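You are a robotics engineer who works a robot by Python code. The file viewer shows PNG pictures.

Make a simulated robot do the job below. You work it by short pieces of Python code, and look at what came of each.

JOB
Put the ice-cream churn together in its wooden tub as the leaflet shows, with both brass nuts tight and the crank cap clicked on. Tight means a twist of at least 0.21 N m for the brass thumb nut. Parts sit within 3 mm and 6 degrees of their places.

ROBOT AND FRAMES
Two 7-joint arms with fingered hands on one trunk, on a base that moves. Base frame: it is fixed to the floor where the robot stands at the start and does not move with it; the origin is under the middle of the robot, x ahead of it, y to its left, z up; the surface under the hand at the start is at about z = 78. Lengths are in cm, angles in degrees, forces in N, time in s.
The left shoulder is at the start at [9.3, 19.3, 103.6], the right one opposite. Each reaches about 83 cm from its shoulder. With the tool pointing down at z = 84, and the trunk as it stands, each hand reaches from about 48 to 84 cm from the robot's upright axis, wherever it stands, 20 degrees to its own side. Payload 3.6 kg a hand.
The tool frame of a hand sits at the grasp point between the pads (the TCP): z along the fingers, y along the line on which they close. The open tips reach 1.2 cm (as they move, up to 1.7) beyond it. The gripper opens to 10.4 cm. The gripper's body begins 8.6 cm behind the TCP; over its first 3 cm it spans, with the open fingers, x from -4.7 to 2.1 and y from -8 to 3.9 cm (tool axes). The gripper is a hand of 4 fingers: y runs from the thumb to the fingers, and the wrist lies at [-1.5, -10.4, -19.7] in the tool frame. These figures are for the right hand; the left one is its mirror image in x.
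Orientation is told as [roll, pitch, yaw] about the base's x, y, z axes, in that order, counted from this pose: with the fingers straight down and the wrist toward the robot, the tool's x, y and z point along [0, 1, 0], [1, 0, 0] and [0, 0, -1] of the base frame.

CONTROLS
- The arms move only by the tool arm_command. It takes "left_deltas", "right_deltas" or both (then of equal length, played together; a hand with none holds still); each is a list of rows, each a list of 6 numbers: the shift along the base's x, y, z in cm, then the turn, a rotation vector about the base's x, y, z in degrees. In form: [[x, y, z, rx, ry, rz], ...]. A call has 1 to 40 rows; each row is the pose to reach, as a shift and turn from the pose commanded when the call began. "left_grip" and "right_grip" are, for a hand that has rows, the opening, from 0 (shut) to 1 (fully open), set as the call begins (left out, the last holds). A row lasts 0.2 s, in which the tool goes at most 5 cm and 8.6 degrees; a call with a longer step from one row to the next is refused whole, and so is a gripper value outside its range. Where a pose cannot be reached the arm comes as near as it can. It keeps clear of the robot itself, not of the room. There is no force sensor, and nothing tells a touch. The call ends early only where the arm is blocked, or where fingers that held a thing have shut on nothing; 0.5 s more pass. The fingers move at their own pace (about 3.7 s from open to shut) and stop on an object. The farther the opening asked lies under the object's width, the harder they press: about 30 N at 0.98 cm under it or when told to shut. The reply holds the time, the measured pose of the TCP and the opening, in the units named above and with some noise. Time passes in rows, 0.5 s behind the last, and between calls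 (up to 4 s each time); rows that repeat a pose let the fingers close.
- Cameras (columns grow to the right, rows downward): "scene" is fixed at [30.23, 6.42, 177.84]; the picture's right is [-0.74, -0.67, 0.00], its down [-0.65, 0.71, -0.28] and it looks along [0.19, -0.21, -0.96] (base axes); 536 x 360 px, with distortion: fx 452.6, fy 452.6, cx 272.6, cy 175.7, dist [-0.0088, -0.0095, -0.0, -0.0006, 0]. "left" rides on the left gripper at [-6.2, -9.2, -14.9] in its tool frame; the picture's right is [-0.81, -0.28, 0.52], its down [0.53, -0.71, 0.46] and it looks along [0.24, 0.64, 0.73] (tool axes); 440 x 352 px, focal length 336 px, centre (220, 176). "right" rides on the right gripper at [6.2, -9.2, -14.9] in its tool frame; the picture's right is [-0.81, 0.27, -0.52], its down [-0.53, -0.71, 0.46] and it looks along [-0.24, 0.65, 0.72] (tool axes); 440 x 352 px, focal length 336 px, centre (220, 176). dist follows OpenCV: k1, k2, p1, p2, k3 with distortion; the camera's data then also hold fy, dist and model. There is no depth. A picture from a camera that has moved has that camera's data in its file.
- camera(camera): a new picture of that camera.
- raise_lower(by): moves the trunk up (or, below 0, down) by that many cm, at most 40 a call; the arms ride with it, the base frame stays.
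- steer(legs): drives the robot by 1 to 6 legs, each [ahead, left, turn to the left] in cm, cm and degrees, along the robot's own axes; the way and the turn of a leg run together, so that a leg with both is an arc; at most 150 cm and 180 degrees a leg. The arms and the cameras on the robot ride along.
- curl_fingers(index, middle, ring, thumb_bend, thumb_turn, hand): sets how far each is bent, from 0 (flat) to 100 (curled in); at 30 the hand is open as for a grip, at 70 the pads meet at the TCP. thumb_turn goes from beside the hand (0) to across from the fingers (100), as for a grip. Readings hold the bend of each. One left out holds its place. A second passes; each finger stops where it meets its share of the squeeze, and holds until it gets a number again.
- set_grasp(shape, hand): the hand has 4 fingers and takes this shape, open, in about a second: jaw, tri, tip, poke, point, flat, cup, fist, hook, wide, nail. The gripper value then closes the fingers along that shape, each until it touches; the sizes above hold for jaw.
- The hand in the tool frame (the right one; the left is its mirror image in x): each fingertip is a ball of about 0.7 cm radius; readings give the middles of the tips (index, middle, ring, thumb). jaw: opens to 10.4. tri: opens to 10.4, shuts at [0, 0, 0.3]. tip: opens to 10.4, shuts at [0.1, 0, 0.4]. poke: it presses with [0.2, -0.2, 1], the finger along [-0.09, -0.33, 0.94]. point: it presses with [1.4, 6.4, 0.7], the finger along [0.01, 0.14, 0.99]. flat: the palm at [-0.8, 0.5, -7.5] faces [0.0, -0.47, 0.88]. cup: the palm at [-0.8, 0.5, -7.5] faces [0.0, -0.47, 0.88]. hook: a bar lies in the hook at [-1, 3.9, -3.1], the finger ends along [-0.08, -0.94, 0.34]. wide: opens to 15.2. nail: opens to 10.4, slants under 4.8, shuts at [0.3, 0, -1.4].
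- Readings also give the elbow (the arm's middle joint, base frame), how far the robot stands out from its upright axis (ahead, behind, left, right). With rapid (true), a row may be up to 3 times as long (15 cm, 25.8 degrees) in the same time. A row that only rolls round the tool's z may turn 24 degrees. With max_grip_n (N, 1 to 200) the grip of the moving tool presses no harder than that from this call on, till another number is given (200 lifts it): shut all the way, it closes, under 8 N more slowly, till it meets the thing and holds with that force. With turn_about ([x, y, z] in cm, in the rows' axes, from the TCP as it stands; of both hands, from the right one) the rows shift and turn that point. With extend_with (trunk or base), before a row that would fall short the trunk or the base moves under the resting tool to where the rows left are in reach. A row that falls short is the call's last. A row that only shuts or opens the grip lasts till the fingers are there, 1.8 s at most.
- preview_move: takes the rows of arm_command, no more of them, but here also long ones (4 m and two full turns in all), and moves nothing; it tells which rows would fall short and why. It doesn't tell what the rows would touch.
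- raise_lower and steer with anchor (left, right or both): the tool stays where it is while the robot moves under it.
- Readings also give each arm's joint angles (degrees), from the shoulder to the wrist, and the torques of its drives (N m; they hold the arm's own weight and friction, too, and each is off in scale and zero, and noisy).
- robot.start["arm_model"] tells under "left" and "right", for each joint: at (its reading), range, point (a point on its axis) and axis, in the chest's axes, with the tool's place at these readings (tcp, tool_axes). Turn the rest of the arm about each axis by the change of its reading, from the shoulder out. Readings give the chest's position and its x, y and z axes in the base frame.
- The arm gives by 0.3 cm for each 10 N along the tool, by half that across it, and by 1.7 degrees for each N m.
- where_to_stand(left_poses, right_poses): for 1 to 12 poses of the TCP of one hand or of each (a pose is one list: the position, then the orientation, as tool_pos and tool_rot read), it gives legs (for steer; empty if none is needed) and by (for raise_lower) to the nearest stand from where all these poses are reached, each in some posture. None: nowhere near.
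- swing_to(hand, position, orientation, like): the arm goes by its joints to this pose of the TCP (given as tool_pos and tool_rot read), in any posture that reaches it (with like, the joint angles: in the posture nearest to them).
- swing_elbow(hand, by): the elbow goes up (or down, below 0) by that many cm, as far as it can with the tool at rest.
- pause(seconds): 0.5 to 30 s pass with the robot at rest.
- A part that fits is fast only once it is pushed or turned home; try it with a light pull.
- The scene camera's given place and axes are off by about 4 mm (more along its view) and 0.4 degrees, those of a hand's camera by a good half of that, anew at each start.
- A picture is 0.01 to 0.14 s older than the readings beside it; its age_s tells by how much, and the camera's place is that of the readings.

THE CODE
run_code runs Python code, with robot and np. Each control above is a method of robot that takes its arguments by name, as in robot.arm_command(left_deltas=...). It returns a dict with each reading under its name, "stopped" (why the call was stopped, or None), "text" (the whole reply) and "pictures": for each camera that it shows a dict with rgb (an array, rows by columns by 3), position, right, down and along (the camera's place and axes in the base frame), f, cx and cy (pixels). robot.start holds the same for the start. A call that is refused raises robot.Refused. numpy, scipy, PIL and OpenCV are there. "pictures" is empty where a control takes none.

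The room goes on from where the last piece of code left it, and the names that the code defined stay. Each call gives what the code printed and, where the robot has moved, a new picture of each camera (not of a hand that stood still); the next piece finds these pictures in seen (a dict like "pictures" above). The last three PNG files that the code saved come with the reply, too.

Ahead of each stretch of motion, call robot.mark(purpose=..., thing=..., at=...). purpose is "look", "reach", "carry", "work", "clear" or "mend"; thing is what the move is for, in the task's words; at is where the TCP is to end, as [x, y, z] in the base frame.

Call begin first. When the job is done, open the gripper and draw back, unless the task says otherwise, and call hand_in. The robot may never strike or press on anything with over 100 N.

Request:
begin()

```text
The code runs in /workdir/runs/start0.
clock: 0.0
left_tool_pos: [56.03, 20.4, 112.08]
left_tool_rot: [0.0, 0.0, 0.0]
left_opening: 10.36
left_shape: jaw
left_bend: [30.0, 30.0, 30.0, 30.0, 97.0]
left_fingertips: [[-0.58, 5.82, 0.34], [1.07, 5.85, 0.32], [2.77, 5.97, 0.03], [-0.04, -5.94, 0.21]]
left_joint angles: [134.9, 37.8, -45.4, 91.8, 66.7, -115.2, 40.0]
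left_joint torques: [14.05, -1.37, 4.82, -0.26, -0.46, 0.65, 0.04]
left_elbow: [34.69, 36.76, 109.98]
right_tool_pos: [49.59, -20.57, 112.9]
right_tool_rot: [0.0, 0.1, 0.0]
right_opening: 10.36
right_shape: jaw
right_bend: [30.0, 30.0, 30.0, 30.0, 97.0]
right_fingertips: [[0.57, 5.84, 0.28], [-1.13, 5.99, 0.41], [-2.83, 5.81, 0.02], [-0.02, -5.93, 0.2]]
right_joint angles: [141.9, 46.5, -51.4, 103.8, -99.7, 115.2, -129.8]
right_joint torques: [12.09, -1.47, 5.53, -1.79, -0.46, -0.35, -0.06]
right_elbow: [31.03, -40.12, 111.72]
trunk travel left (down, up): [-26.4, 27.2]
robot x, y, heading: [-0.33, 0.37, 0.0]
stands out: [63.5, 29.0, 44.7, 48.1]
chest position: [7.67, 0.0, 104.76]
chest axes: [[0.8086, 0.0, -0.5884], [0.0, 1.0, 0.0], [0.5884, 0.0, 0.8086]]
at 0 s; pictures: scene, right, left
```

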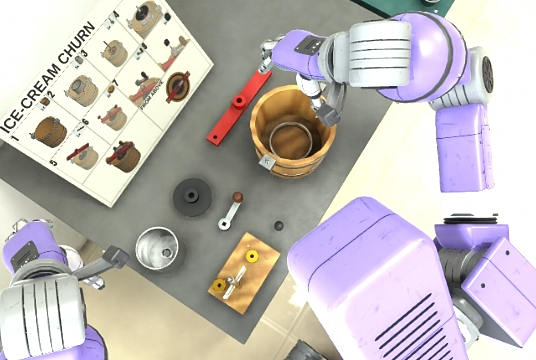

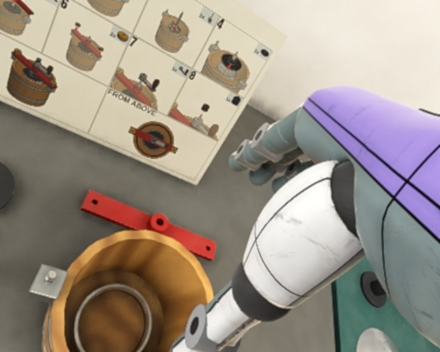

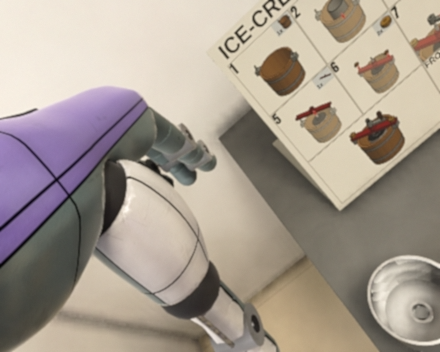

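```python
from PIL import Image
import cv2
print(robot.start.keys())
P=robot.start['pictures']
for k,v in P.items():
    print(k,{a:(b if a!='rgb' else b.shape) for a,b in v.items()})
def crop(p,box,s,name):
    im=Image.fromarray(p['rgb'] if isinstance(p,dict) else p).crop(box)
    im=im.resize((im.width*s,im.height*s),Image.LANCZOS); im.save(name)
crop(P['scene'],(0,0,230,220),5,'a.png')
crop(P['scene'],(120,60,350,330),4,'b.png')
crop(P['right'],(0,0,300,200),4,'c.png')
print(robot.start['arm_model'])
```

```text
dict_keys(['stopped', 'text', 'clock', 'left_tool_pos', 'left_tool_rot', 'left_opening', 'left_shape', 'left_bend', 'left_fingertips', 'left_joint angles', 'left_joint torques', 'left_elbow', 'right_tool_pos', 'right_tool_rot', 'right_opening', 'right_shape', 'right_bend', 'right_fingertips', 'right_joint angles', 'right_joint torques', 'right_elbow', 'trunk travel left (down, up)', 'robot x, y, heading', 'stands out', 'chest position', 'chest axes', 'pictures', 'arm_model'])
scene {'position': array([ 30.23,   6.42, 177.84]), 'right': array([-0.7399, -0.6727,  0.    ]), 'down': array([-0.646 ,  0.7105, -0.2791]), 'along': array([ 0.1878, -0.2065, -0.9603]), 'f': 452.6, 'cx': 272.6, 'cy': 175.7, 'fy': 452.6, 'dist': array([-0.0088, -0.0095, -0.    , -0.0006,  0.    ]), 'model': 'radial', 'age_s': 0.043, 'rgb': (360, 536, 3)}
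right {'position': array([ 40.35, -14.2 , 127.75]), 'right': array([ 0.2747, -0.8101,  0.5179]), 'down': array([-0.7134, -0.5329, -0.4551]), 'along': array([ 0.6447, -0.2445, -0.7242]), 'f': 336.0, 'cx': 220.0, 'cy': 176.0, 'age_s': 0.029, 'rgb': (352, 440, 3)}
left {'position': array([ 46.86,  14.1 , 127.01]), 'right': array([-0.2757, -0.8106, -0.5168]), 'down': array([-0.7141,  0.5325, -0.4543]), 'along': array([ 0.6434,  0.2438, -0.7257]), 'f': 336.0, 'cx': 220.0, 'cy': 176.0, 'age_s': 0.037, 'rgb': (352, 440, 3)}
{'left': {'at': [134.95, 37.8, -45.42, 91.77, 66.67, -115.17, 40.0], 'range': [[-66.0, 170.0], [-23.0, 147.0], [-147.0, 147.0], [2.0, 144.0], [-164.0, 164.0], [-115.0, 115.0], [-172.0, 172.0]], 'point': [[2.0, 12.46, 0.0], [2.0, 19.26, 0.0], [7.23, 25.0, 5.22], [18.9, 36.74, 19.76], [18.64, 33.12, 28.72], [14.64, 21.74, 44.15], [19.9, 21.73, 42.54]], 'axis': [[0.0, -1.0, 0.0], [-0.7065, 0.0, 0.7078], [-0.5592, -0.613, -0.5582], [0.8077, -0.5546, -0.2002], [0.204, 0.5814, -0.7876], [-0.188, -0.7663, -0.6144], [-0.9563, 0.0002, 0.2924]], 'slides': [False, False, False, False, False, False, False], 'tcp': [34.68, 20.23, 34.33], 'tool_axes': [[0.0001, 1.0, -0.0005], [0.809, 0.0002, 0.5878], [0.5878, -0.0004, -0.809]]}, 'right': {'at': [141.88, 46.49, -51.4, 103.83, -99.65, 115.16, -129.77], 'range': [[-66.0, 170.0], [-23.0, 147.0], [-147.0, 147.0], [2.0, 144.0], [-164.0, 164.0], [-115.0, 115.0], [-172.0, 172.0]], 'point': [[2.0, -12.46, 0.0], [2.0, -19.26, 0.0], [5.98, -26.05, 5.07], [14.85, -40.32, 19.32], [13.76, -35.59, 27.68], [9.09, -21.96, 40.94], [14.35, -21.96, 39.34]], 'axis': [[0.0, -1.0, 0.0], [0.7867, 0.0, -0.6173], [0.425, -0.7253, 0.5416], [-0.8942, -0.4295, 0.1265], [-0.2384, 0.6959, 0.6774], [-0.2237, 0.6394, -0.7356], [0.9567, 0.0, -0.2909]], 'slides':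 [False, False, False, False, False, False, False], 'tcp': [29.15, -20.46, 31.16], 'tool_axes': [[-0.0001, 1.0, -0.0003], [0.8081, 0.0003, 0.589], [0.589, -0.0002, -0.8081]]}}
at 0 s; pictures: a.png, b.png, c.png
```

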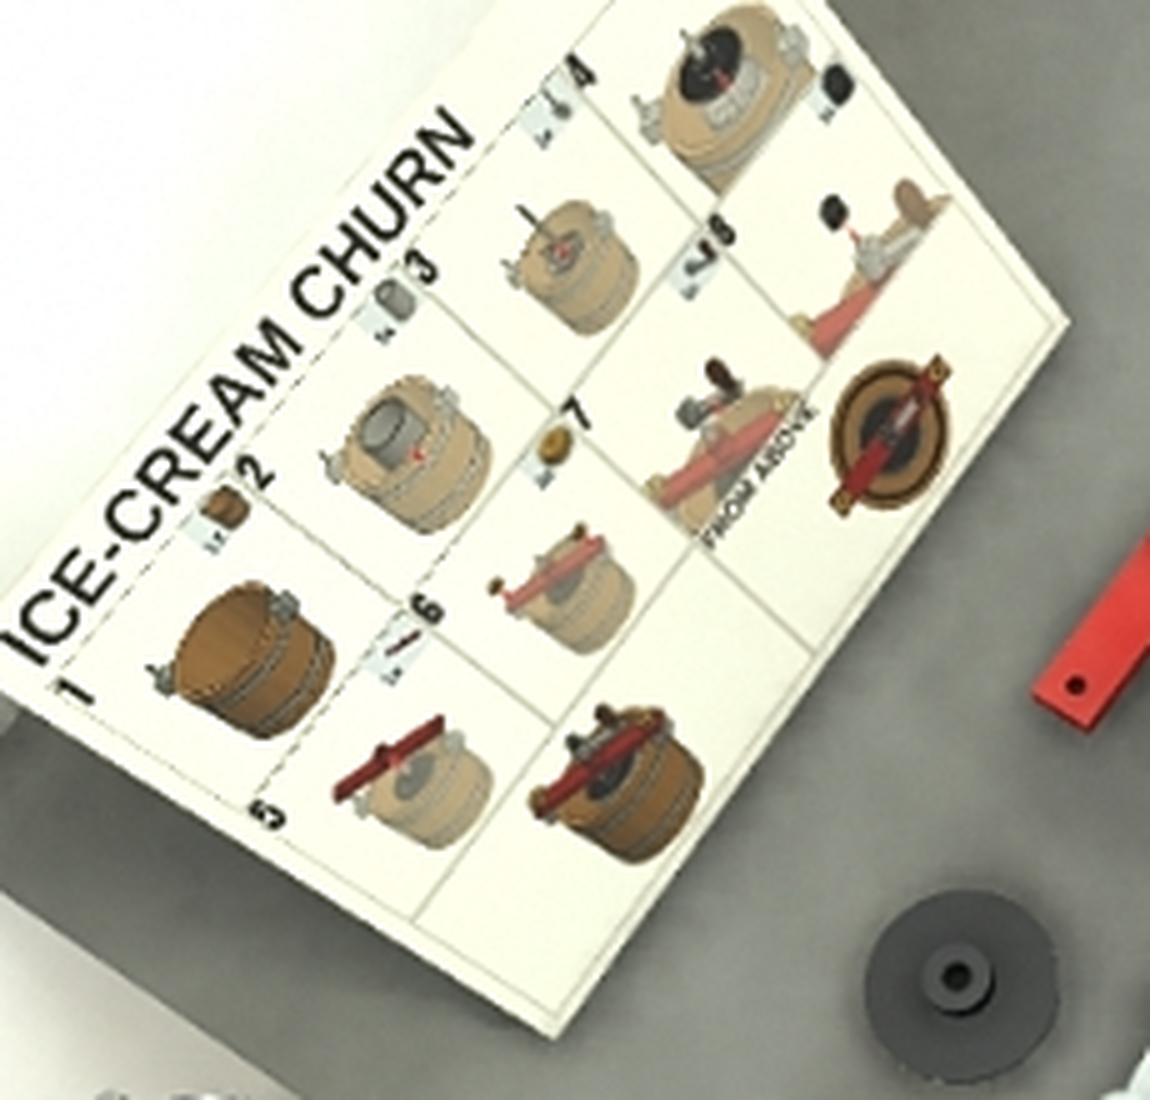

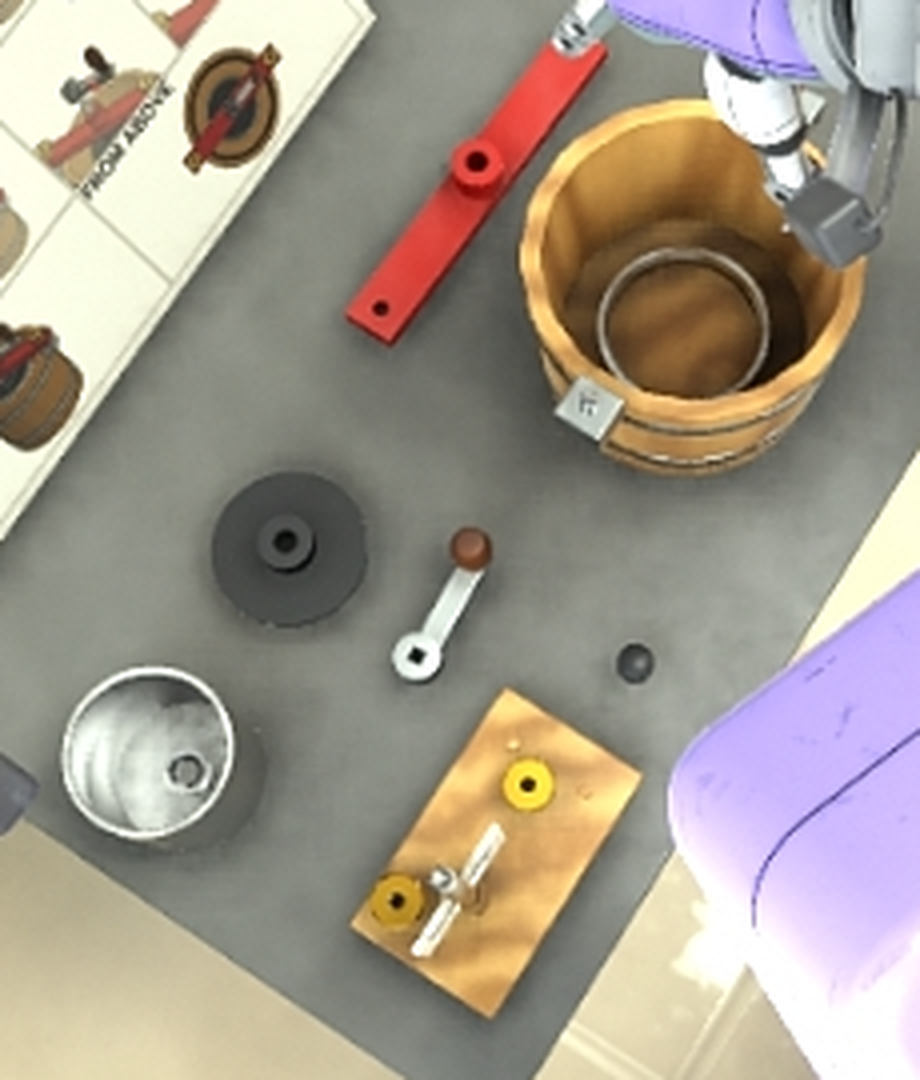

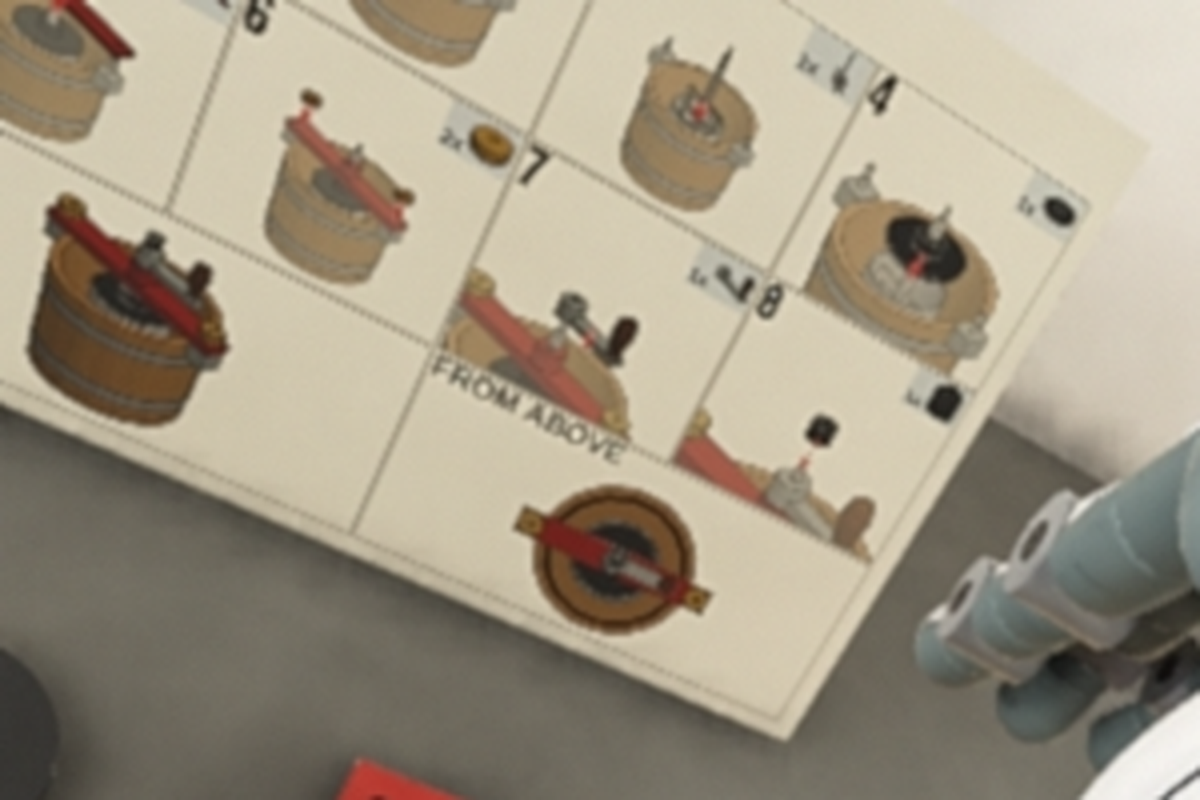

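```python
def grab(cam,n=6):
    ims=[];ps=[]
    for i in range(n):
        r=robot.camera(camera=cam); p=r['pictures'][cam]; ims.append(p['rgb'].astype(float)); ps.append(p)
    q=dict(p); q['rgb']=np.clip(np.mean(ims,0)+.5,0,255).astype(np.uint8)
    for k in ['position','right','down','along']: q[k]=np.mean([x[k] for x in ps],0)
    return q
def ray(p,u,v):
    x=(u-p['cx'])/p['f']; y=(v-p['cy'])/p.get('fy',p['f'])
    if 'dist' in p:
        K=np.array([[p['f'],0,p['cx']],[0,p['fy'],p['cy']],[0,0,1]])
        x,y=cv2.undistortPoints(np.array([[[u,v]]],float),K,np.array(p['dist']))[0,0]
    d=x*np.array(p['right'])+y*np.array(p['down'])+np.array(p['along'])
    return np.array(p['position']),d/np.linalg.norm(d)
def onz(p,u,v,z):
    o,d=ray(p,u,v); return o+d*(z-o[2])/d[2]
def proj(p,X):
    X=np.atleast_2d(np.array(X,float))-p['position']
    c=np.stack([X@p['right'],X@p['down'],X@p['along']],1)
    x=c[:,0]/c[:,2];y=c[:,1]/c[:,2]
    if 'dist' in p:
        k1,k2,p1,p2,k3=p['dist'];r2=x*x+y*y;k=1+k1*r2+k2*r2*r2
        x,y=x*k+2*p1*x*y+p2*(r2+2*x*x),y*k+p1*(r2+2*y*y)+2*p2*x*y
    return np.stack([p['f']*x+p['cx'],p.get('fy',p['f'])*y+p['cy']],1).squeeze()
def tri(*obs):
    A=np.zeros((3,3));b=np.zeros(3);R=[]
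    for p,u,v in obs:
        o,d=ray(p,u,v);M=np.eye(3)-np.outer(d,d);A+=M;b+=M@o;R.append((o,d))
    X=np.linalg.solve(A,b)
    return X,[float(np.linalg.norm(np.cross(X-o,d))) for o,d in R]
from PIL import ImageDraw
def zoom(p,box,s,name,pts=None,curves=None,grid=10,gamma=1):
    a=p['rgb']
    if gamma!=1: a=(255*(a/255.)**gamma).astype(np.uint8)
    im=Image.fromarray(a).crop(box)
    im=im.resize((im.width*s,im.height*s),Image.BICUBIC)
    d=ImageDraw.Draw(im)
    T=lambda u,v:((u-box[0]+.5)*s,(v-box[1]+.5)*s)
    if grid:
        for u in range((box[0]//grid+1)*grid,box[2],grid):
            x,_=T(u,0); d.line([(x,0),(x,8)],fill=(255,0,0)); d.text((x-8,9),str(u),fill=(255,0,255))
            for v in range((box[1]//grid+1)*grid,box[3],grid):
                x,y=T(u,v); d.ellipse([x-1,y-1,x+1,y+1],fill=(0,255,255))
        for v in range((box[1]//grid+1)*grid,box[3],grid):
            _,y=T(0,v); d.line([(0,y),(8,y)],fill=(255,0,0)); d.text((10,y-5),str(v),fill=(255,0,255))
    if pts is not None:
        for u,v in np.atleast_2d(pts):
            x,y=T(u,v); d.line([(x-6,y),(x+6,y)],fill=(0,255,0)); d.line([(x,y-6),(x,y+6)],fill=(0,255,0))
    if curves is not None:
        for c in curves:
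            d.line([T(u,v) for u,v in c],fill=(0,255,0))
    if name: im.save(name)
    return im
np.set_printoptions(precision=2,suppress=True,linewidth=150)
S0=grab('scene');R0=grab('right');L0=grab('left')
print(robot.camera(camera='scene')['text'])
zoom(S0,(195,175,300,325),8,'a.png')
zoom(S0,(195,60,345,190),8,'b.png')
zoom(S0,(125,170,225,285),9,'c.png')
for n,(u,v) in dict(can=(161,251),lid=(192,197),hub=(224,224),cap=(278,226),tub=(291,141),barL=(215,137),barC=(239,101),b1=(246,232),b2=(280,253),b3=(243,314),b4=(208,291)).items(): print(n,onz(S0,u,v,78))
```

```text
taken
can [56.29 14.13 78.  ]
lid [59.89  0.96 78.  ]
hub [50.23  0.53 78.  ]
cap [41.02 -7.23 78.  ]
tub [ 52.27 -24.24  78.  ]
barL [ 66.18 -12.95  78.  ]
barC [ 68.38 -23.49  78.  ]
b1 [45.37 -1.46 78.  ]
b2 [36.7 -3.1 78. ]
b3 [33.92 11.65 78.  ]
b4 [42.69 13.26 78.  ]
at 0 s; pictures: a.png, b.png, c.png
```

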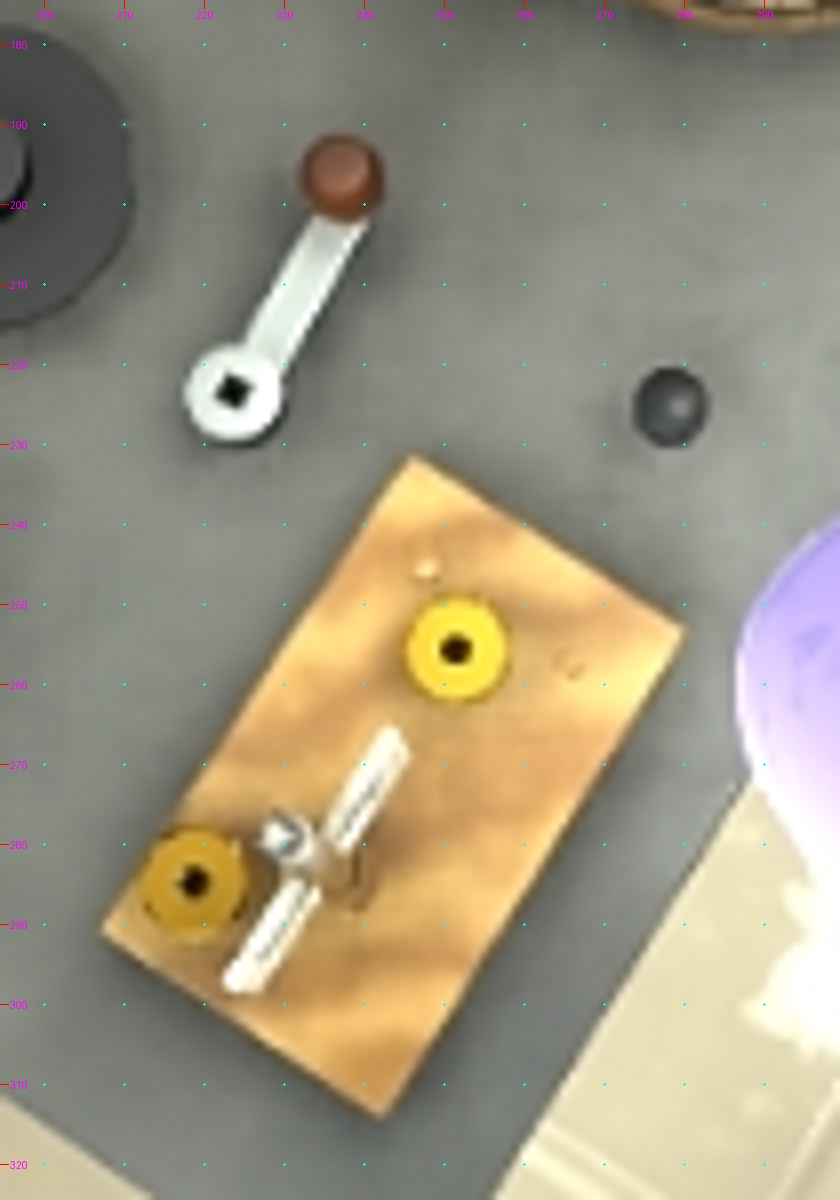

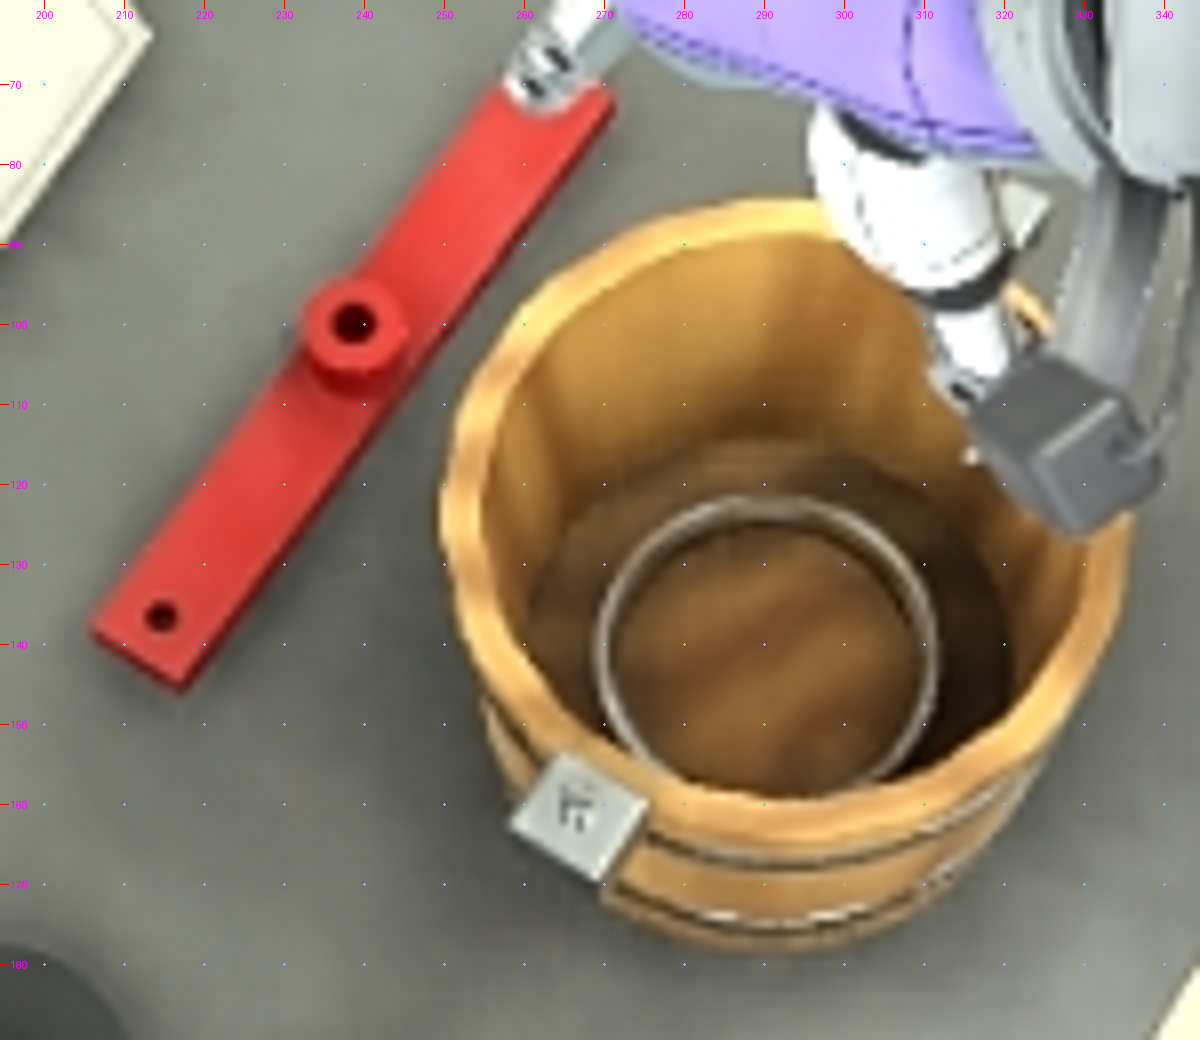

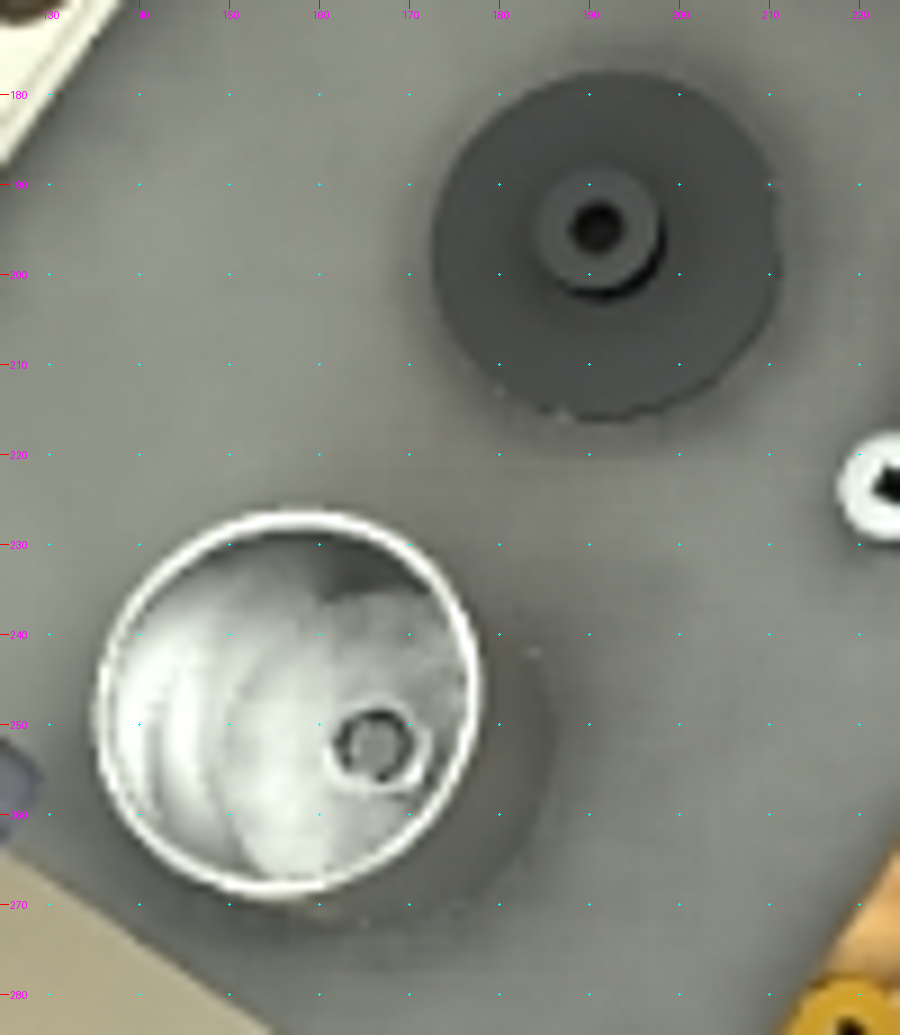

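```python
zoom(R0,(15,175,235,352),6,'a.png')
zoom(L0,(345,240,440,352),9,'b.png')
# rectify the leaflet from the three pictures
zoom(L0,(230,0,440,215),5,'c.png',grid=0)
```

```text
at 0 s; pictures: a.png, b.png, c.png
```

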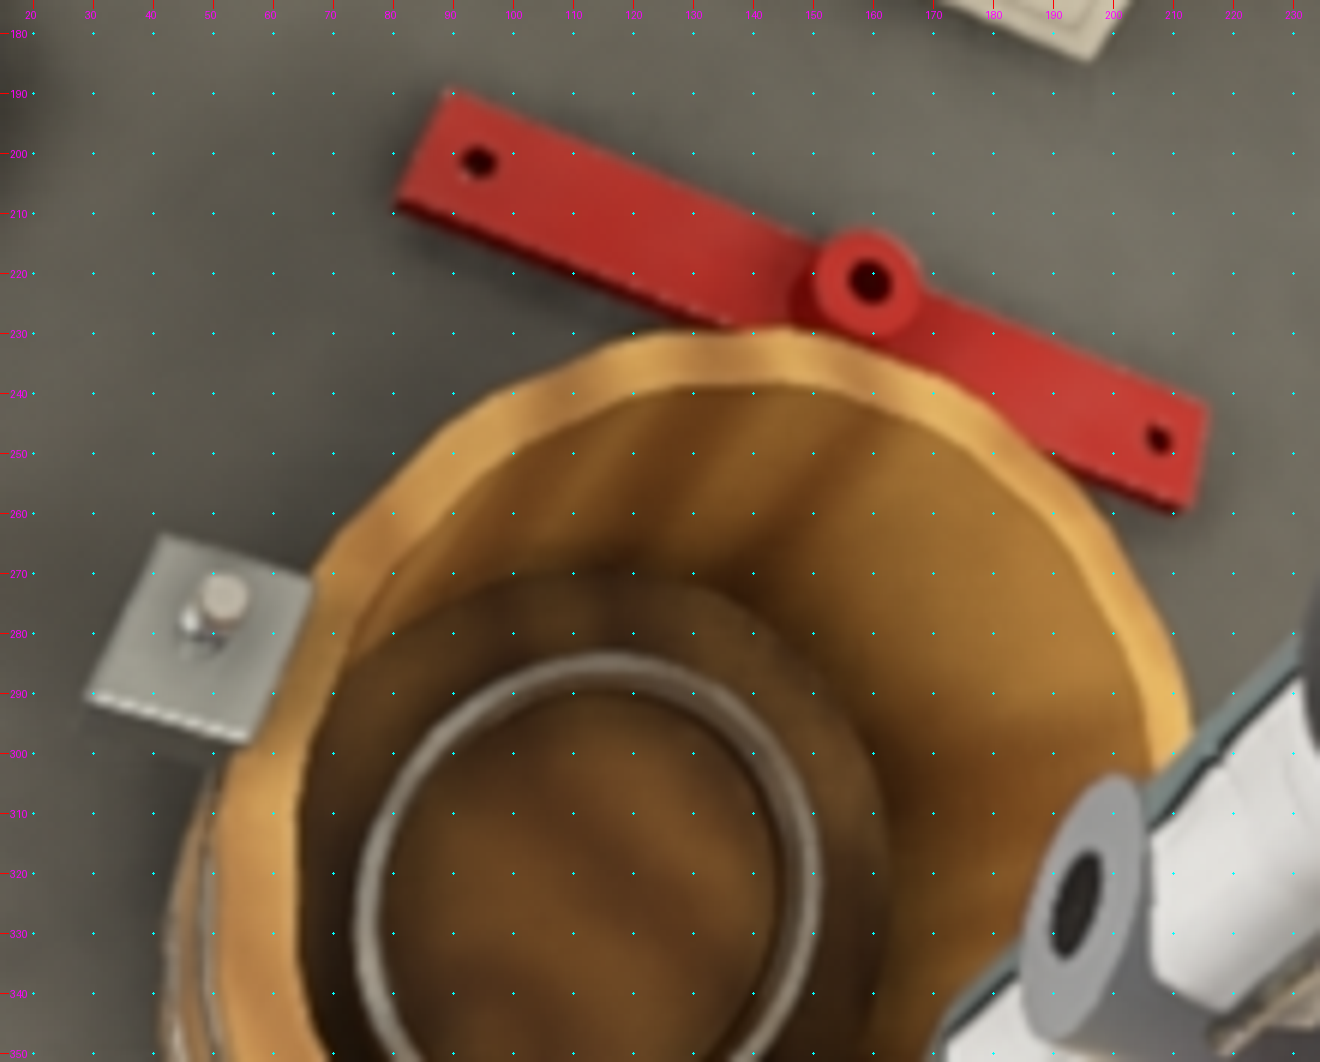

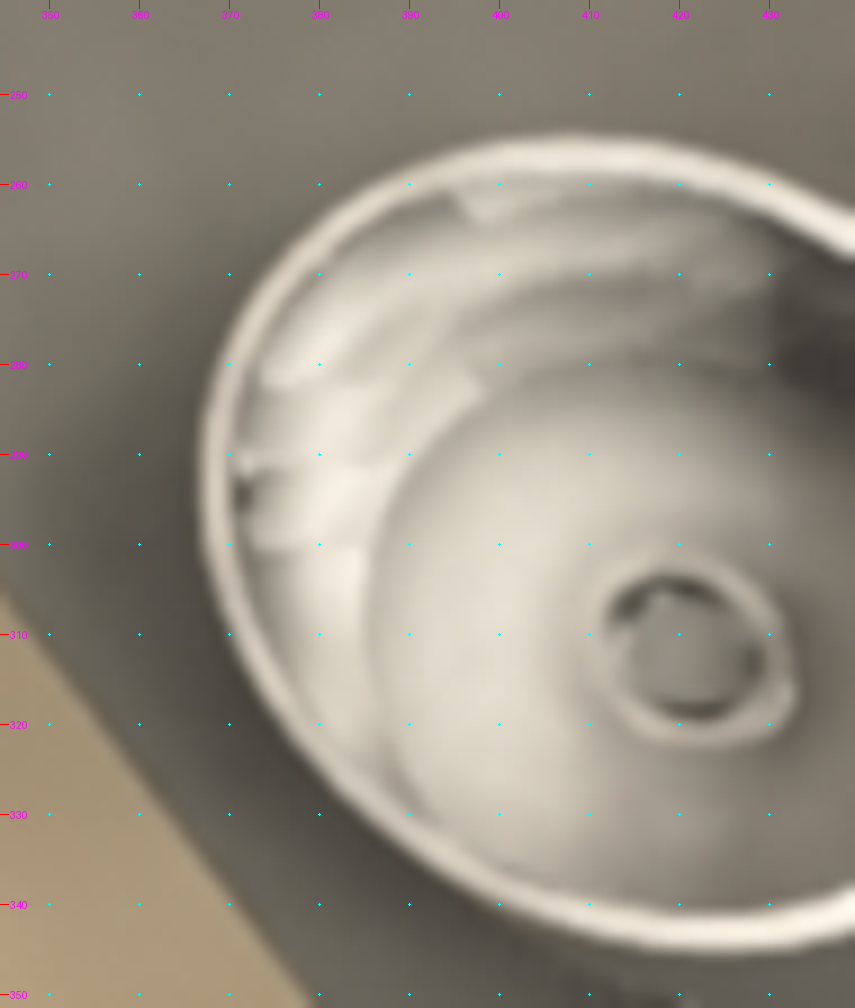

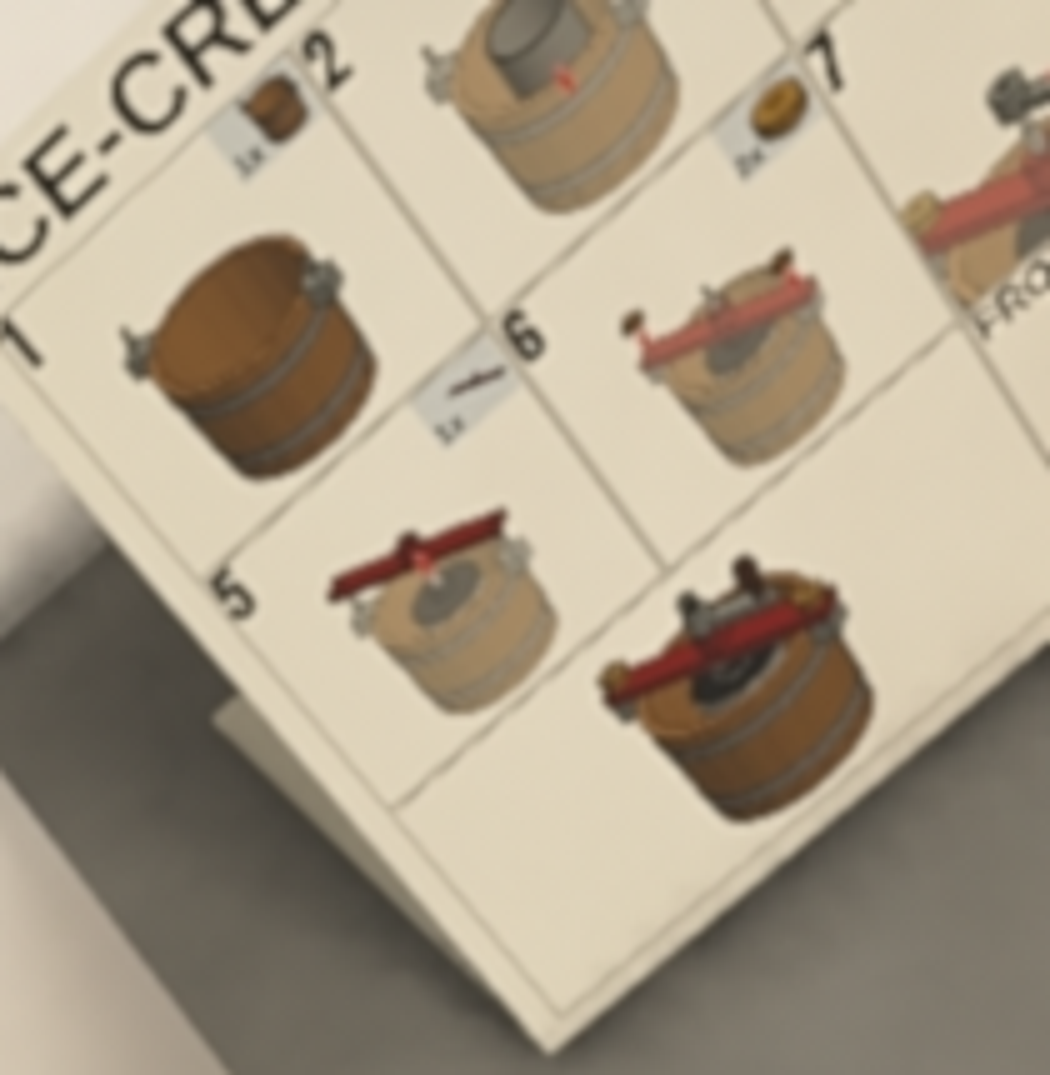

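```python
from scipy.optimize import least_squares
from scipy.spatial.transform import Rotation as Rot
from scipy import ndimage as ndi
for n,a,b in [('barholeL',(214.6,136.5),(94.3,201.3)),('boss',(238.7,99.8),(159.4,221.3)),('barc1',(205.7,138.3),(89,188.7)),('barc2',(216.8,144.8),(80.2,207.3)),
 ('lug1',(258.2,162.3),(41.5,263.3)),('lug2',(269.3,169.5),(28.5,291)),('lug3',(275.5,159.7),(55.5,298.5)),('lug4',(264.7,153.3),(67,271)),('ring',(290.2,141),(112.5,324)),('leafcorner',(213.5,64),(196,184.7))]:
    print(n,tri((S0,*a),(R0,*b)))
print('socket',tri((S0,166.2,252.4),(L0,420.5,311.5)))
print('leafcornerL',tri((S0,110.3,207.5),(L0,339.5,210.7)))
def circ(c,r,n=72):
    t=np.linspace(0,2*np.pi,n+1);return np.array(c)+np.stack([r*np.cos(t),r*np.sin(t),0*t],1)
def fitcirc(p,uv,z):
    X=np.array([onz(p,u,v,z) for u,v in uv])[:,:2]
    A=np.c_[2*X,np.ones(len(X))];s=np.linalg.lstsq(A,(X**2).sum(1),rcond=None)[0]
    r=np.sqrt(s[2]+s[0]**2+s[1]**2);return s[:2],r,np.std(np.linalg.norm(X-s[:2],axis=1))
canS=[(157.5,227),(177.3,246),(155.5,268.4),(135.6,249),(141.5,234),(171.5,232.3),(171,261.8),(141,262.5)]
canL=[(408,256.5),(368.3,292),(424,343.5),(380,267),(380,325.8),(438,265.5),(400,339.2)]
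for z in [84,86,87,88,90]: print(z,fitcirc(S0,canS,z),fitcirc(L0,canL,z))
ringS=[(290,122),(269.6,141),(311,142),(275.5,127.8),(305,127.5),(274,154),(306,155)]
ringR=[(115,284.5),(75.4,325),(150.2,321),(90,294.5),(140,294),(82,350),(140,350)]
for z in [79,80,81,82]: print(z,fitcirc(S0,ringS,z),fitcirc(R0,ringR,z))
rimS=[(290,84.3),(249.5,123),(295,165),(336,124),(260,97),(325,152),(258,147)]
rimR=[(143,229),(50.5,325),(213,297),(95,241),(180,242),(200,265)]
for z in [88,89,90,91,92]: print(z,fitcirc(S0,rimS,z),fitcirc(R0,rimR,z))
```

```text
barholeL (array([ 66.9 , -13.26,  76.17]), [0.11167145637108947, 0.11167145637108038])
boss (array([ 68.96, -23.93,  77.29]), [0.05108149734783831, 0.05108149734785507])
barc1 (array([ 68.03, -11.45,  76.69]), [0.03921496882472441, 0.03921496882473035])
barc2 (array([ 64.92, -12.05,  76.21]), [0.2191611570154144, 0.21916115701541988])
lug1 (array([ 51.3 , -12.62,  89.66]), [0.2661403691228281, 0.26614036912281863])
lug2 (array([ 48.57, -13.06,  89.61]), [0.2933218306285414, 0.29332183062854056])
lug3 (array([ 49.17, -15.64,  88.9 ]), [0.31809379780226565, 0.3180937978022548])
lug4 (array([ 51.95, -15.18,  88.7 ]), [0.19294255147511707, 0.19294255147510486])
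ring (array([ 52.3 , -24.62,  76.25]), [0.48243405201858375, 0.4824340520185736])
leafcorner (array([ 81.34, -27.59,  75.38]), [0.1960752848416756, 0.19607528484167475])
socket (array([53.61, 13.17, 84.24]), [0.06610806503045163, 0.06610806503043386])
leafcornerL (array([72.11, 14.92, 76.46]), [0.39521259364531647, 0.3952125936452926])
84 (array([55.95, 13.78]), np.float64(4.289528657562133), np.float64(0.027065524108216537)) (array([55.07, 13.13]), np.float64(4.483519643374433), np.float64(0.06047528245833623))
86 (array([55.4 , 13.62]), np.float64(4.1981064781592945), np.float64(0.026488680030886457)) (array([54.68, 13.17]), np.float64(4.275032331429403), np.float64(0.05766313261140861))
87 (array([55.12, 13.55]), np.float64(4.152395388458359), np.float64(0.026200257992223763)) (array([54.49, 13.2 ]), np.float64(4.170788675457045), np.float64(0.05625705768794599))
88 (array([54.85, 13.47]), np.float64(4.106684298757158), np.float64(0.025911835953559212)) (array([54.3 , 13.22]), np.float64(4.066545019484266), np.float64(0.054850982764482796))
90 (array([54.3 , 13.31]), np.float64(4.015262119354389), np.float64(0.025334991876230915)) (array([53.92, 13.26]), np.float64(3.8580577075393876), np.float64(0.052038832917555726))
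79 (array([ 52.09, -23.76]), np.float64(4.865017144038149), np.float64(0.038971412214786665)) (array([ 51.51, -24.25]), np.float64(4.9688281772200105), np.float64(0.02811835343617613))
80 (array([ 51.87, -23.45]), np.float64(4.815796007412769), np.float64(0.03857712435344957)) (array([ 51.28, -24.04]), np.float64(4.866903496662208), np.float64(0.02754156669902311))
81 (array([ 51.64, -23.15]), np.float64(4.7665748707875615), np.float64(0.038182836492111405)) (array([ 51.05, -23.83]), np.float64(4.764978816104473), np.float64(0.026964779961867056))
82 (array([ 51.42, -22.84]), np.float64(4.717353734162954), np.float64(0.037788548630775694)) (array([ 50.82, -23.63]), np.float64(4.663054135546126), np.float64(0.026387993224713135))
88 (array([ 52.45, -24.46]), np.float64(9.282385904640844), np.float64(0.07372227858145886)) (array([ 52.1 , -24.62]), np.float64(9.626630483567233), np.float64(0.05894322221738129))
89 (array([ 52.2 , -24.11]), np.float64(9.17906460116089), np.float64(0.07290168331675272)) (array([ 51.8 , -24.35]), np.float64(9.384451100333457), np.float64(0.05746037385970932))
90 (array([ 51.96, -23.77]), np.float64(9.07574329768076), np.float64(0.07208108805204355)) (array([ 51.51, -24.09]), np.float64(9.142271717099494), np.float64(0.05597752550203532))
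91 (array([ 51.71, -23.42]), np.float64(8.97242199420076), np.float64(0.07126049278733249)) (array([ 51.21, -23.83]), np.float64(8.90009233386575), np.float64(0.05449467714436534))
92 (array([ 51.46, -23.08]), np.float64(8.869100690720773), np.float64(0.07043989752262494)) (array([ 50.92, -23.57]), np.float64(8.657912950631918), np.float64(0.05301182878669135))
at 0 s; pictures: none, as the robot has not moved
```

```python
poses=[[54.3,13.3,86,0,0,30],[52,-24,103,0,0,0],[39,8,93,0,0,30],[39,8,108,0,0,30],[52,-24,108,0,0,0],[60,1,80,0,0,20],[68.5,-23.5,79,0,0,10],[41,1.3,80,0,0,20],[41,-7,79,0,0,10],[50,-14,93,0,0,60],[54,-35,93,0,0,-70],[50,-14,93,0,0,-60]]
print(robot.where_to_stand(right_poses=poses))
print(robot.where_to_stand(right_poses=poses[:9]))
lp=[[54.3,13.3,86,0,0,-10],[52,-24,103,0,0,-45],[39,8,93,0,0,-30],[39,8,108,0,0,-30],[52,-24,108,0,0,-45],[60,1,80,0,0,-20]]
print(robot.where_to_stand(left_poses=lp))
a=np.array([np.r_[p['position'],p['along']*57.3] for p in [robot.camera(camera='right')['pictures']['right'] for i in range(8)]]);print(a.std(0))
print(robot.camera(camera='right').keys())
```

```text
{'stopped': None, 'text': 'legs: [[7.5, -7.5, 0.0]]\nby: 10.0', 'legs': [[7.5, -7.5, 0.0]], 'by': 10.0, 'pictures': {}}
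{'stopped': None, 'text': 'legs: [[7.5, -7.5, 0.0]]\nby: 10.0', 'legs': [[7.5, -7.5, 0.0]], 'by': 10.0, 'pictures': {}}
{'stopped': None, 'text': 'legs: [[0.0, -15.0, 0.0]]\nby: 0.0', 'legs': [[0.0, -15.0, 0.0]], 'by': 0.0, 'pictures': {}}
[0. 0. 0. 0. 0. 0.]
dict_keys(['stopped', 'text', 'taken', 'pictures'])
at 0 s; pictures: scene
```

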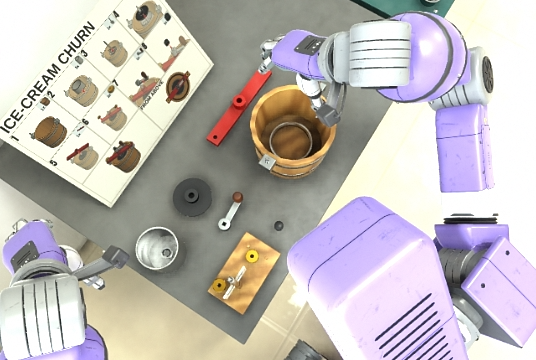

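```python
B0=np.array([[0,1,0],[1,0,0],[0,0,-1.]]).T
def RM(rpy): return Rot.from_euler('xyz',rpy,degrees=True).as_matrix()
def toolR(rpy): return RM(rpy)@B0
st=dict(robot.start)
cmd={h:[np.array(st[h+'_tool_pos'],float),RM([0,0,0])] for h in ['left','right']}
def delta(h,pos,rpy):
    R=RM(rpy) if np.ndim(rpy)==1 else rpy
    return list(np.r_[np.array(pos)-cmd[h][0],Rot.from_matrix(R@cmd[h][1].T).as_rotvec(degrees=True)])
for p in poses:
    r=robot.preview_move(right_deltas=[delta('right',p[:3],p[3:])]); print('R',p,r['text'][:330].replace('\n',' | '))
for p in lp:
    r=robot.preview_move(left_deltas=[delta('left',p[:3],p[3:])]); print('L',p,r['text'][:330].replace('\n',' | '))
print(R0['position'],P['right']['position'])
```

```text
R [54.3, 13.3, 86, 0, 0, 30] every row is in reach | right fingertips at the last pose, as now bent (base frame): [[59.0, 16.8, 85.7], [60.0, 15.4, 85.6], [60.8, 13.9, 86.0], [49.2, 10.5, 85.7]]
R [52, -24, 103, 0, 0, 0] every row is in reach | right fingertips at the last pose, as now bent (base frame): [[57.8, -23.3, 102.7], [57.9, -25.0, 102.6], [57.9, -26.7, 103.0], [46.1, -23.9, 102.7]]
R [39, 8, 93, 0, 0, 30] every row is in reach | right fingertips at the last pose, as now bent (base frame): [[43.7, 11.5, 92.7], [44.7, 10.1, 92.6], [45.5, 8.6, 93.0], [33.9, 5.2, 92.7]]
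R [39, 8, 108, 0, 0, 30] right hand would fall short: row 1 (row 1: the arm would meet the robot's body; short by 14.4 cm and 14.0 degrees; the last pose is in reach with the trunk moved by 10.0 cm; with extend_with the robot looks for a place from which the rows are in reach) | right fingertips at the last pose, as now bent (base frame): [[43.7, 11.5, 10
R [52, -24, 108, 0, 0, 0] every row is in reach | right fingertips at the last pose, as now bent (base frame): [[57.8, -23.3, 107.7], [57.9, -25.0, 107.6], [57.9, -26.7, 108.0], [46.1, -23.9, 107.7]]
R [60, 1, 80, 0, 0, 20] every row is in reach | right fingertips at the last pose, as now bent (base frame): [[65.2, 3.7, 79.7], [65.9, 2.1, 79.6], [66.5, 0.5, 80.0], [54.5, -0.9, 79.7]]
R [68.5, -23.5, 79, 0, 0, 10] every row is in reach | right fingertips at the last pose, as now bent (base frame): [[74.1, -21.8, 78.7], [74.5, -23.4, 78.6], [74.8, -25.1, 79.0], [62.7, -24.4, 78.7]]
R [41, 1.3, 80, 0, 0, 20] every row is in reach | right fingertips at the last pose, as now bent (base frame): [[46.2, 4.0, 79.7], [46.9, 2.4, 79.6], [47.5, 0.8, 80.0], [35.5, -0.6, 79.7]]
R [41, -7, 79, 0, 0, 10] right hand would fall short: row 1 (row 1: joint 4 at its end (1 is at the shoulder); short by 5.9 cm and 1.0 degrees; the last pose is in reach with the trunk moved by 5.0 cm; with extend_with the robot looks for a place from which the rows are in reach) | right fingertips at the last pose, as now bent (base frame): [[46.6, -5.3,
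R [50, -14, 93, 0, 0, 60] right hand would fall short: row 1 (row 1: joint 7 at its end (1 is at the shoulder); short by 3.6 cm and 11.0 degrees; another posture of the arm reaches the last pose; with extend_with the robot looks for a place from which the rows are in reach) | right fingertips at the last pose, as now bent (base frame): [[52.4, -8.6, 92.7],
R [54, -35, 93, 0, 0, -70] every row is in reach | right fingertips at the last pose, as now bent (base frame): [[56.6, -40.1, 92.7], [55.0, -40.8, 92.6], [53.4, -41.4, 93.0], [52.0, -29.3, 92.7]]
R [50, -14, 93, 0, 0, -60] every row is in reach | right fingertips at the last pose, as now bent (base frame): [[53.4, -18.6, 92.7], [52.0, -19.5, 92.6], [50.5, -20.4, 93.0], [47.0, -8.8, 92.7]]
L [54.3, 13.3, 86, 0, 0, -10] every row is in reach | left fingertips at the last pose, as now bent (base frame): [[59.8, 11.5, 85.8], [60.2, 13.2, 85.7], [60.6, 14.8, 86.1], [48.4, 14.2, 85.9]]
L [52, -24, 103, 0, 0, -45] left hand would fall short: row 1 (row 1: the arm would meet the other arm; short by 3.4 cm and 3.0 degrees; the last pose is in reach with the trunk moved by 10.0 cm; with extend_with the robot looks for a place from which the rows are in reach) | left fingertips at the last pose, as now bent (base frame): [[55.6, -28.7, 102.8], 
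L [39, 8, 93, 0, 0, -30] left hand would fall short: row 1 (row 1: joint 4 at its end (1 is at the shoulder); short by 0.5 cm and 0.0 degrees; the last pose is in reach with the trunk moved by -5.0 cm; with extend_with the robot looks for a place from which the rows are in reach) | left fingertips at the last pose, as now bent (base frame): [[43.6, 4.4, 9
L [39, 8, 108, 0, 0, -30] every row is in reach | left fingertips at the last pose, as now bent (base frame): [[43.6, 4.4, 107.8], [44.6, 5.8, 107.7], [45.5, 7.3, 108.1], [33.8, 10.8, 107.9]]
L [52, -24, 108, 0, 0, -45] left hand would fall short: row 1 (row 1: the arm would meet the other arm; short by 1.8 cm and 2.0 degrees; the last pose is in reach with the trunk moved by 10.0 cm; with extend_with the robot looks for a place from which the rows are in reach) | left fingertips at the last pose, as now bent (base frame): [[55.6, -28.7, 107.8], 
L [60, 1, 80, 0, 0, -20] every row is in reach | left fingertips at the last pose, as now bent (base frame): [[65.2, -1.7, 79.8], [65.8, -0.2, 79.7], [66.5, 1.4, 80.1], [54.4, 2.8, 79.9]]
[ 40.35 -14.2  127.75] [ 40.35 -14.2  127.75]
at 0 s; pictures: scene
```

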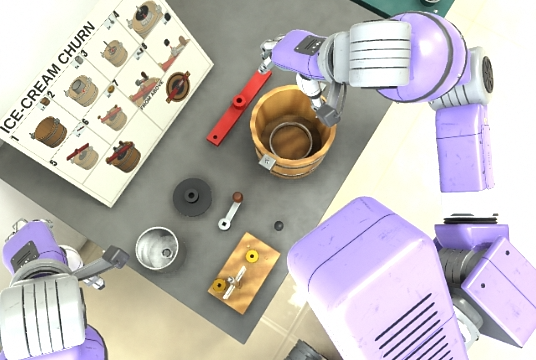

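```python
near=[[39,8,106,0,0,30],[41,-7,79,0,0,10]]
for extra in [[],[[68.5,-23.5,78.5,0,0,0]],[[68.5,-23.5,78.5,0,0,10]],[[54.3,13.3,86,0,0,30]],[[54.3,13.3,86,0,0,10]],[[60,1,80,0,0,20]],[[52,-24,110,0,0,0]],[[41,1.3,80,0,0,20],[42,11,80,0,0,20]]]:
    print(extra,robot.where_to_stand(right_poses=near+extra)['text'].replace('\n',' '), '|', robot.where_to_stand(right_poses=near[1:]+extra)['text'].replace('\n',' '))
AM=robot.start['arm_model']
def fk(h,q,chest=None):
    m=AM[h];R=np.eye(3);t=np.zeros(3);pts=[]
    for i in range(7):
        a=np.array(m['axis'][i]);a=a/np.linalg.norm(a);p=np.array(m['point'][i])
        pts.append(R@p+t)
        Ri=Rot.from_rotvec(a*np.radians(q[i]-m['at'][i])).as_matrix()
        t=t+R@(p-Ri@p);R=R@Ri
    if chest is None: chest=(np.array(st['chest position']),np.array(st['chest axes']).T)
    c,C=chest
    return c+C@(R@np.array(m['tcp'])+t),C@R@np.array(m['tool_axes']).T,[c+C@p for p in pts]
for h in AM: 
    p,R,pts=fk(h,st[h+'_joint angles']);print(p,R,np.array(pts))
```

```text
[] legs: [] by: 10.0 | legs: [] by: 10.0
[[68.5, -23.5, 78.5, 0, 0, 0]] legs: [[7.5, -7.5, 0.0]] by: 10.0 | legs: [[0.0, -7.5, 0.0]] by: -10.0
[[68.5, -23.5, 78.5, 0, 0, 10]] legs: [[7.5, -7.5, 0.0]] by: 10.0 | legs: [[0.0, -7.5, 0.0]] by: -10.0
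[[54.3, 13.3, 86, 0, 0, 30]] legs: [] by: 10.0 | legs: [] by: 10.0
[[54.3, 13.3, 86, 0, 0, 10]] legs: [] by: 10.0 | legs: [] by: 10.0
[[60, 1, 80, 0, 0, 20]] legs: [] by: 10.0 | legs: [] by: 10.0
[[52, -24, 110, 0, 0, 0]] legs: [] by: 10.0 | legs: [] by: 10.0
[[41, 1.3, 80, 0, 0, 20], [42, 11, 80, 0, 0, 20]] legs: [] by: 10.0 | legs: [] by: 10.0
[ 55.9   20.22 112.08] [[ 0.  1. -0.]
 [ 1. -0. -0.]
 [-0. -0. -1.]] [[  9.29  12.46 103.58]
 [  9.29  19.26 103.58]
 [ 16.59  25.   104.72]
 [ 34.58  36.74 109.6 ]
 [ 39.65  33.12 116.99]
 [ 45.49  21.74 131.82]
 [ 48.79  21.72 127.42]]
[ 49.58 -20.5  112.82] [[ 0.  1.  0.]
 [ 1. -0. -0.]
 [-0.  0. -1.]] [[  9.29 -12.46 103.58]
 [  9.29 -19.26 103.58]
 [ 15.49 -26.05 105.34]
 [ 31.04 -40.32 111.65]
 [ 35.08 -35.6  119.05]
 [ 39.11 -21.98 132.53]
 [ 42.42 -21.98 128.14]]
at 0 s; pictures: scene
```

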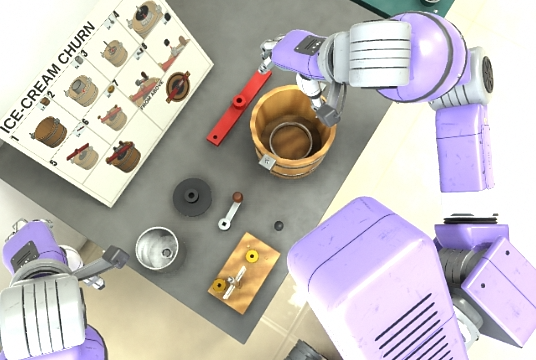

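```python
VIEWS={'S0':S0,'R0':R0,'L0':L0}
LOG=[]
def upd(r):
    global st
    for k,v in r.items():
        if k not in('pictures',): st[k]=v
    LOG.append({k:v for k,v in r.items() if k!='pictures'})
    if r.get('stopped'): print('STOPPED',r['stopped'])
    return r
robot.mark(purpose='reach',thing='churn can',at=[54.3,13.3,86])
r=upd(robot.raise_lower(by=8));print(r['text'])
S1=grab('scene');R1=grab('right');L1=grab('left')
VIEWS.update(S1=S1,R1=R1,L1=L1)
for p in (R1,L1): print(p['position'],p['along'],p['right'])
```

```text
clock: 1.5
left_tool_pos: [55.97, 20.19, 120.07]
left_tool_rot: [0.0, 0.1, 0.0]
left_opening: 10.36
left_shape: jaw
left_bend: [30.0, 30.0, 30.0, 30.0, 97.0]
left_fingertips: [[-0.58, 5.82, 0.34], [1.07, 5.85, 0.32], [2.77, 5.97, 0.03], [-0.04, -5.94, 0.21]]
left_joint angles: [130.9, 35.6, -44.5, 87.9, 64.0, -115.1, 37.3]
left_joint torques: [14.49, -0.47, 4.11, -0.15, -0.33, 0.69, 0.0]
left_elbow: [34.04, 35.67, 117.3]
right_tool_pos: [49.66, -20.4, 120.85]
right_tool_rot: [0.0, 0.1, 0.0]
right_opening: 10.36
right_shape: jaw
right_bend: [30.0, 30.0, 30.0, 30.0, 97.0]
right_fingertips: [[0.57, 5.84, 0.28], [-1.13, 5.99, 0.41], [-2.83, 5.81, 0.02], [-0.02, -5.93, 0.2]]
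right_joint angles: [138.0, 44.8, -51.7, 100.4, -101.5, 114.8, -132.0]
right_joint torques: [12.73, -1.94, 5.85, -1.71, -0.41, -0.24, -0.05]
right_elbow: [30.16, -39.63, 119.23]
trunk travel left (down, up): [-34.4, 19.2]
robot x, y, heading: [-0.33, 0.37, 0.0]
stands out: [63.6, 27.5, 43.7, 47.5]
chest position: [6.31, 0.13, 112.13]
chest axes: [[0.8481, 0.0, -0.5299], [0.0, 1.0, 0.0], [0.5299, 0.0, 0.8481]]
[ 40.49 -14.32 135.59] [ 0.64 -0.24 -0.72] [ 0.28 -0.81  0.52]
[ 46.87  14.08 134.91] [ 0.64  0.24 -0.73] [-0.28 -0.81 -0.52]
at 2 s; pictures: scene, right, left
```

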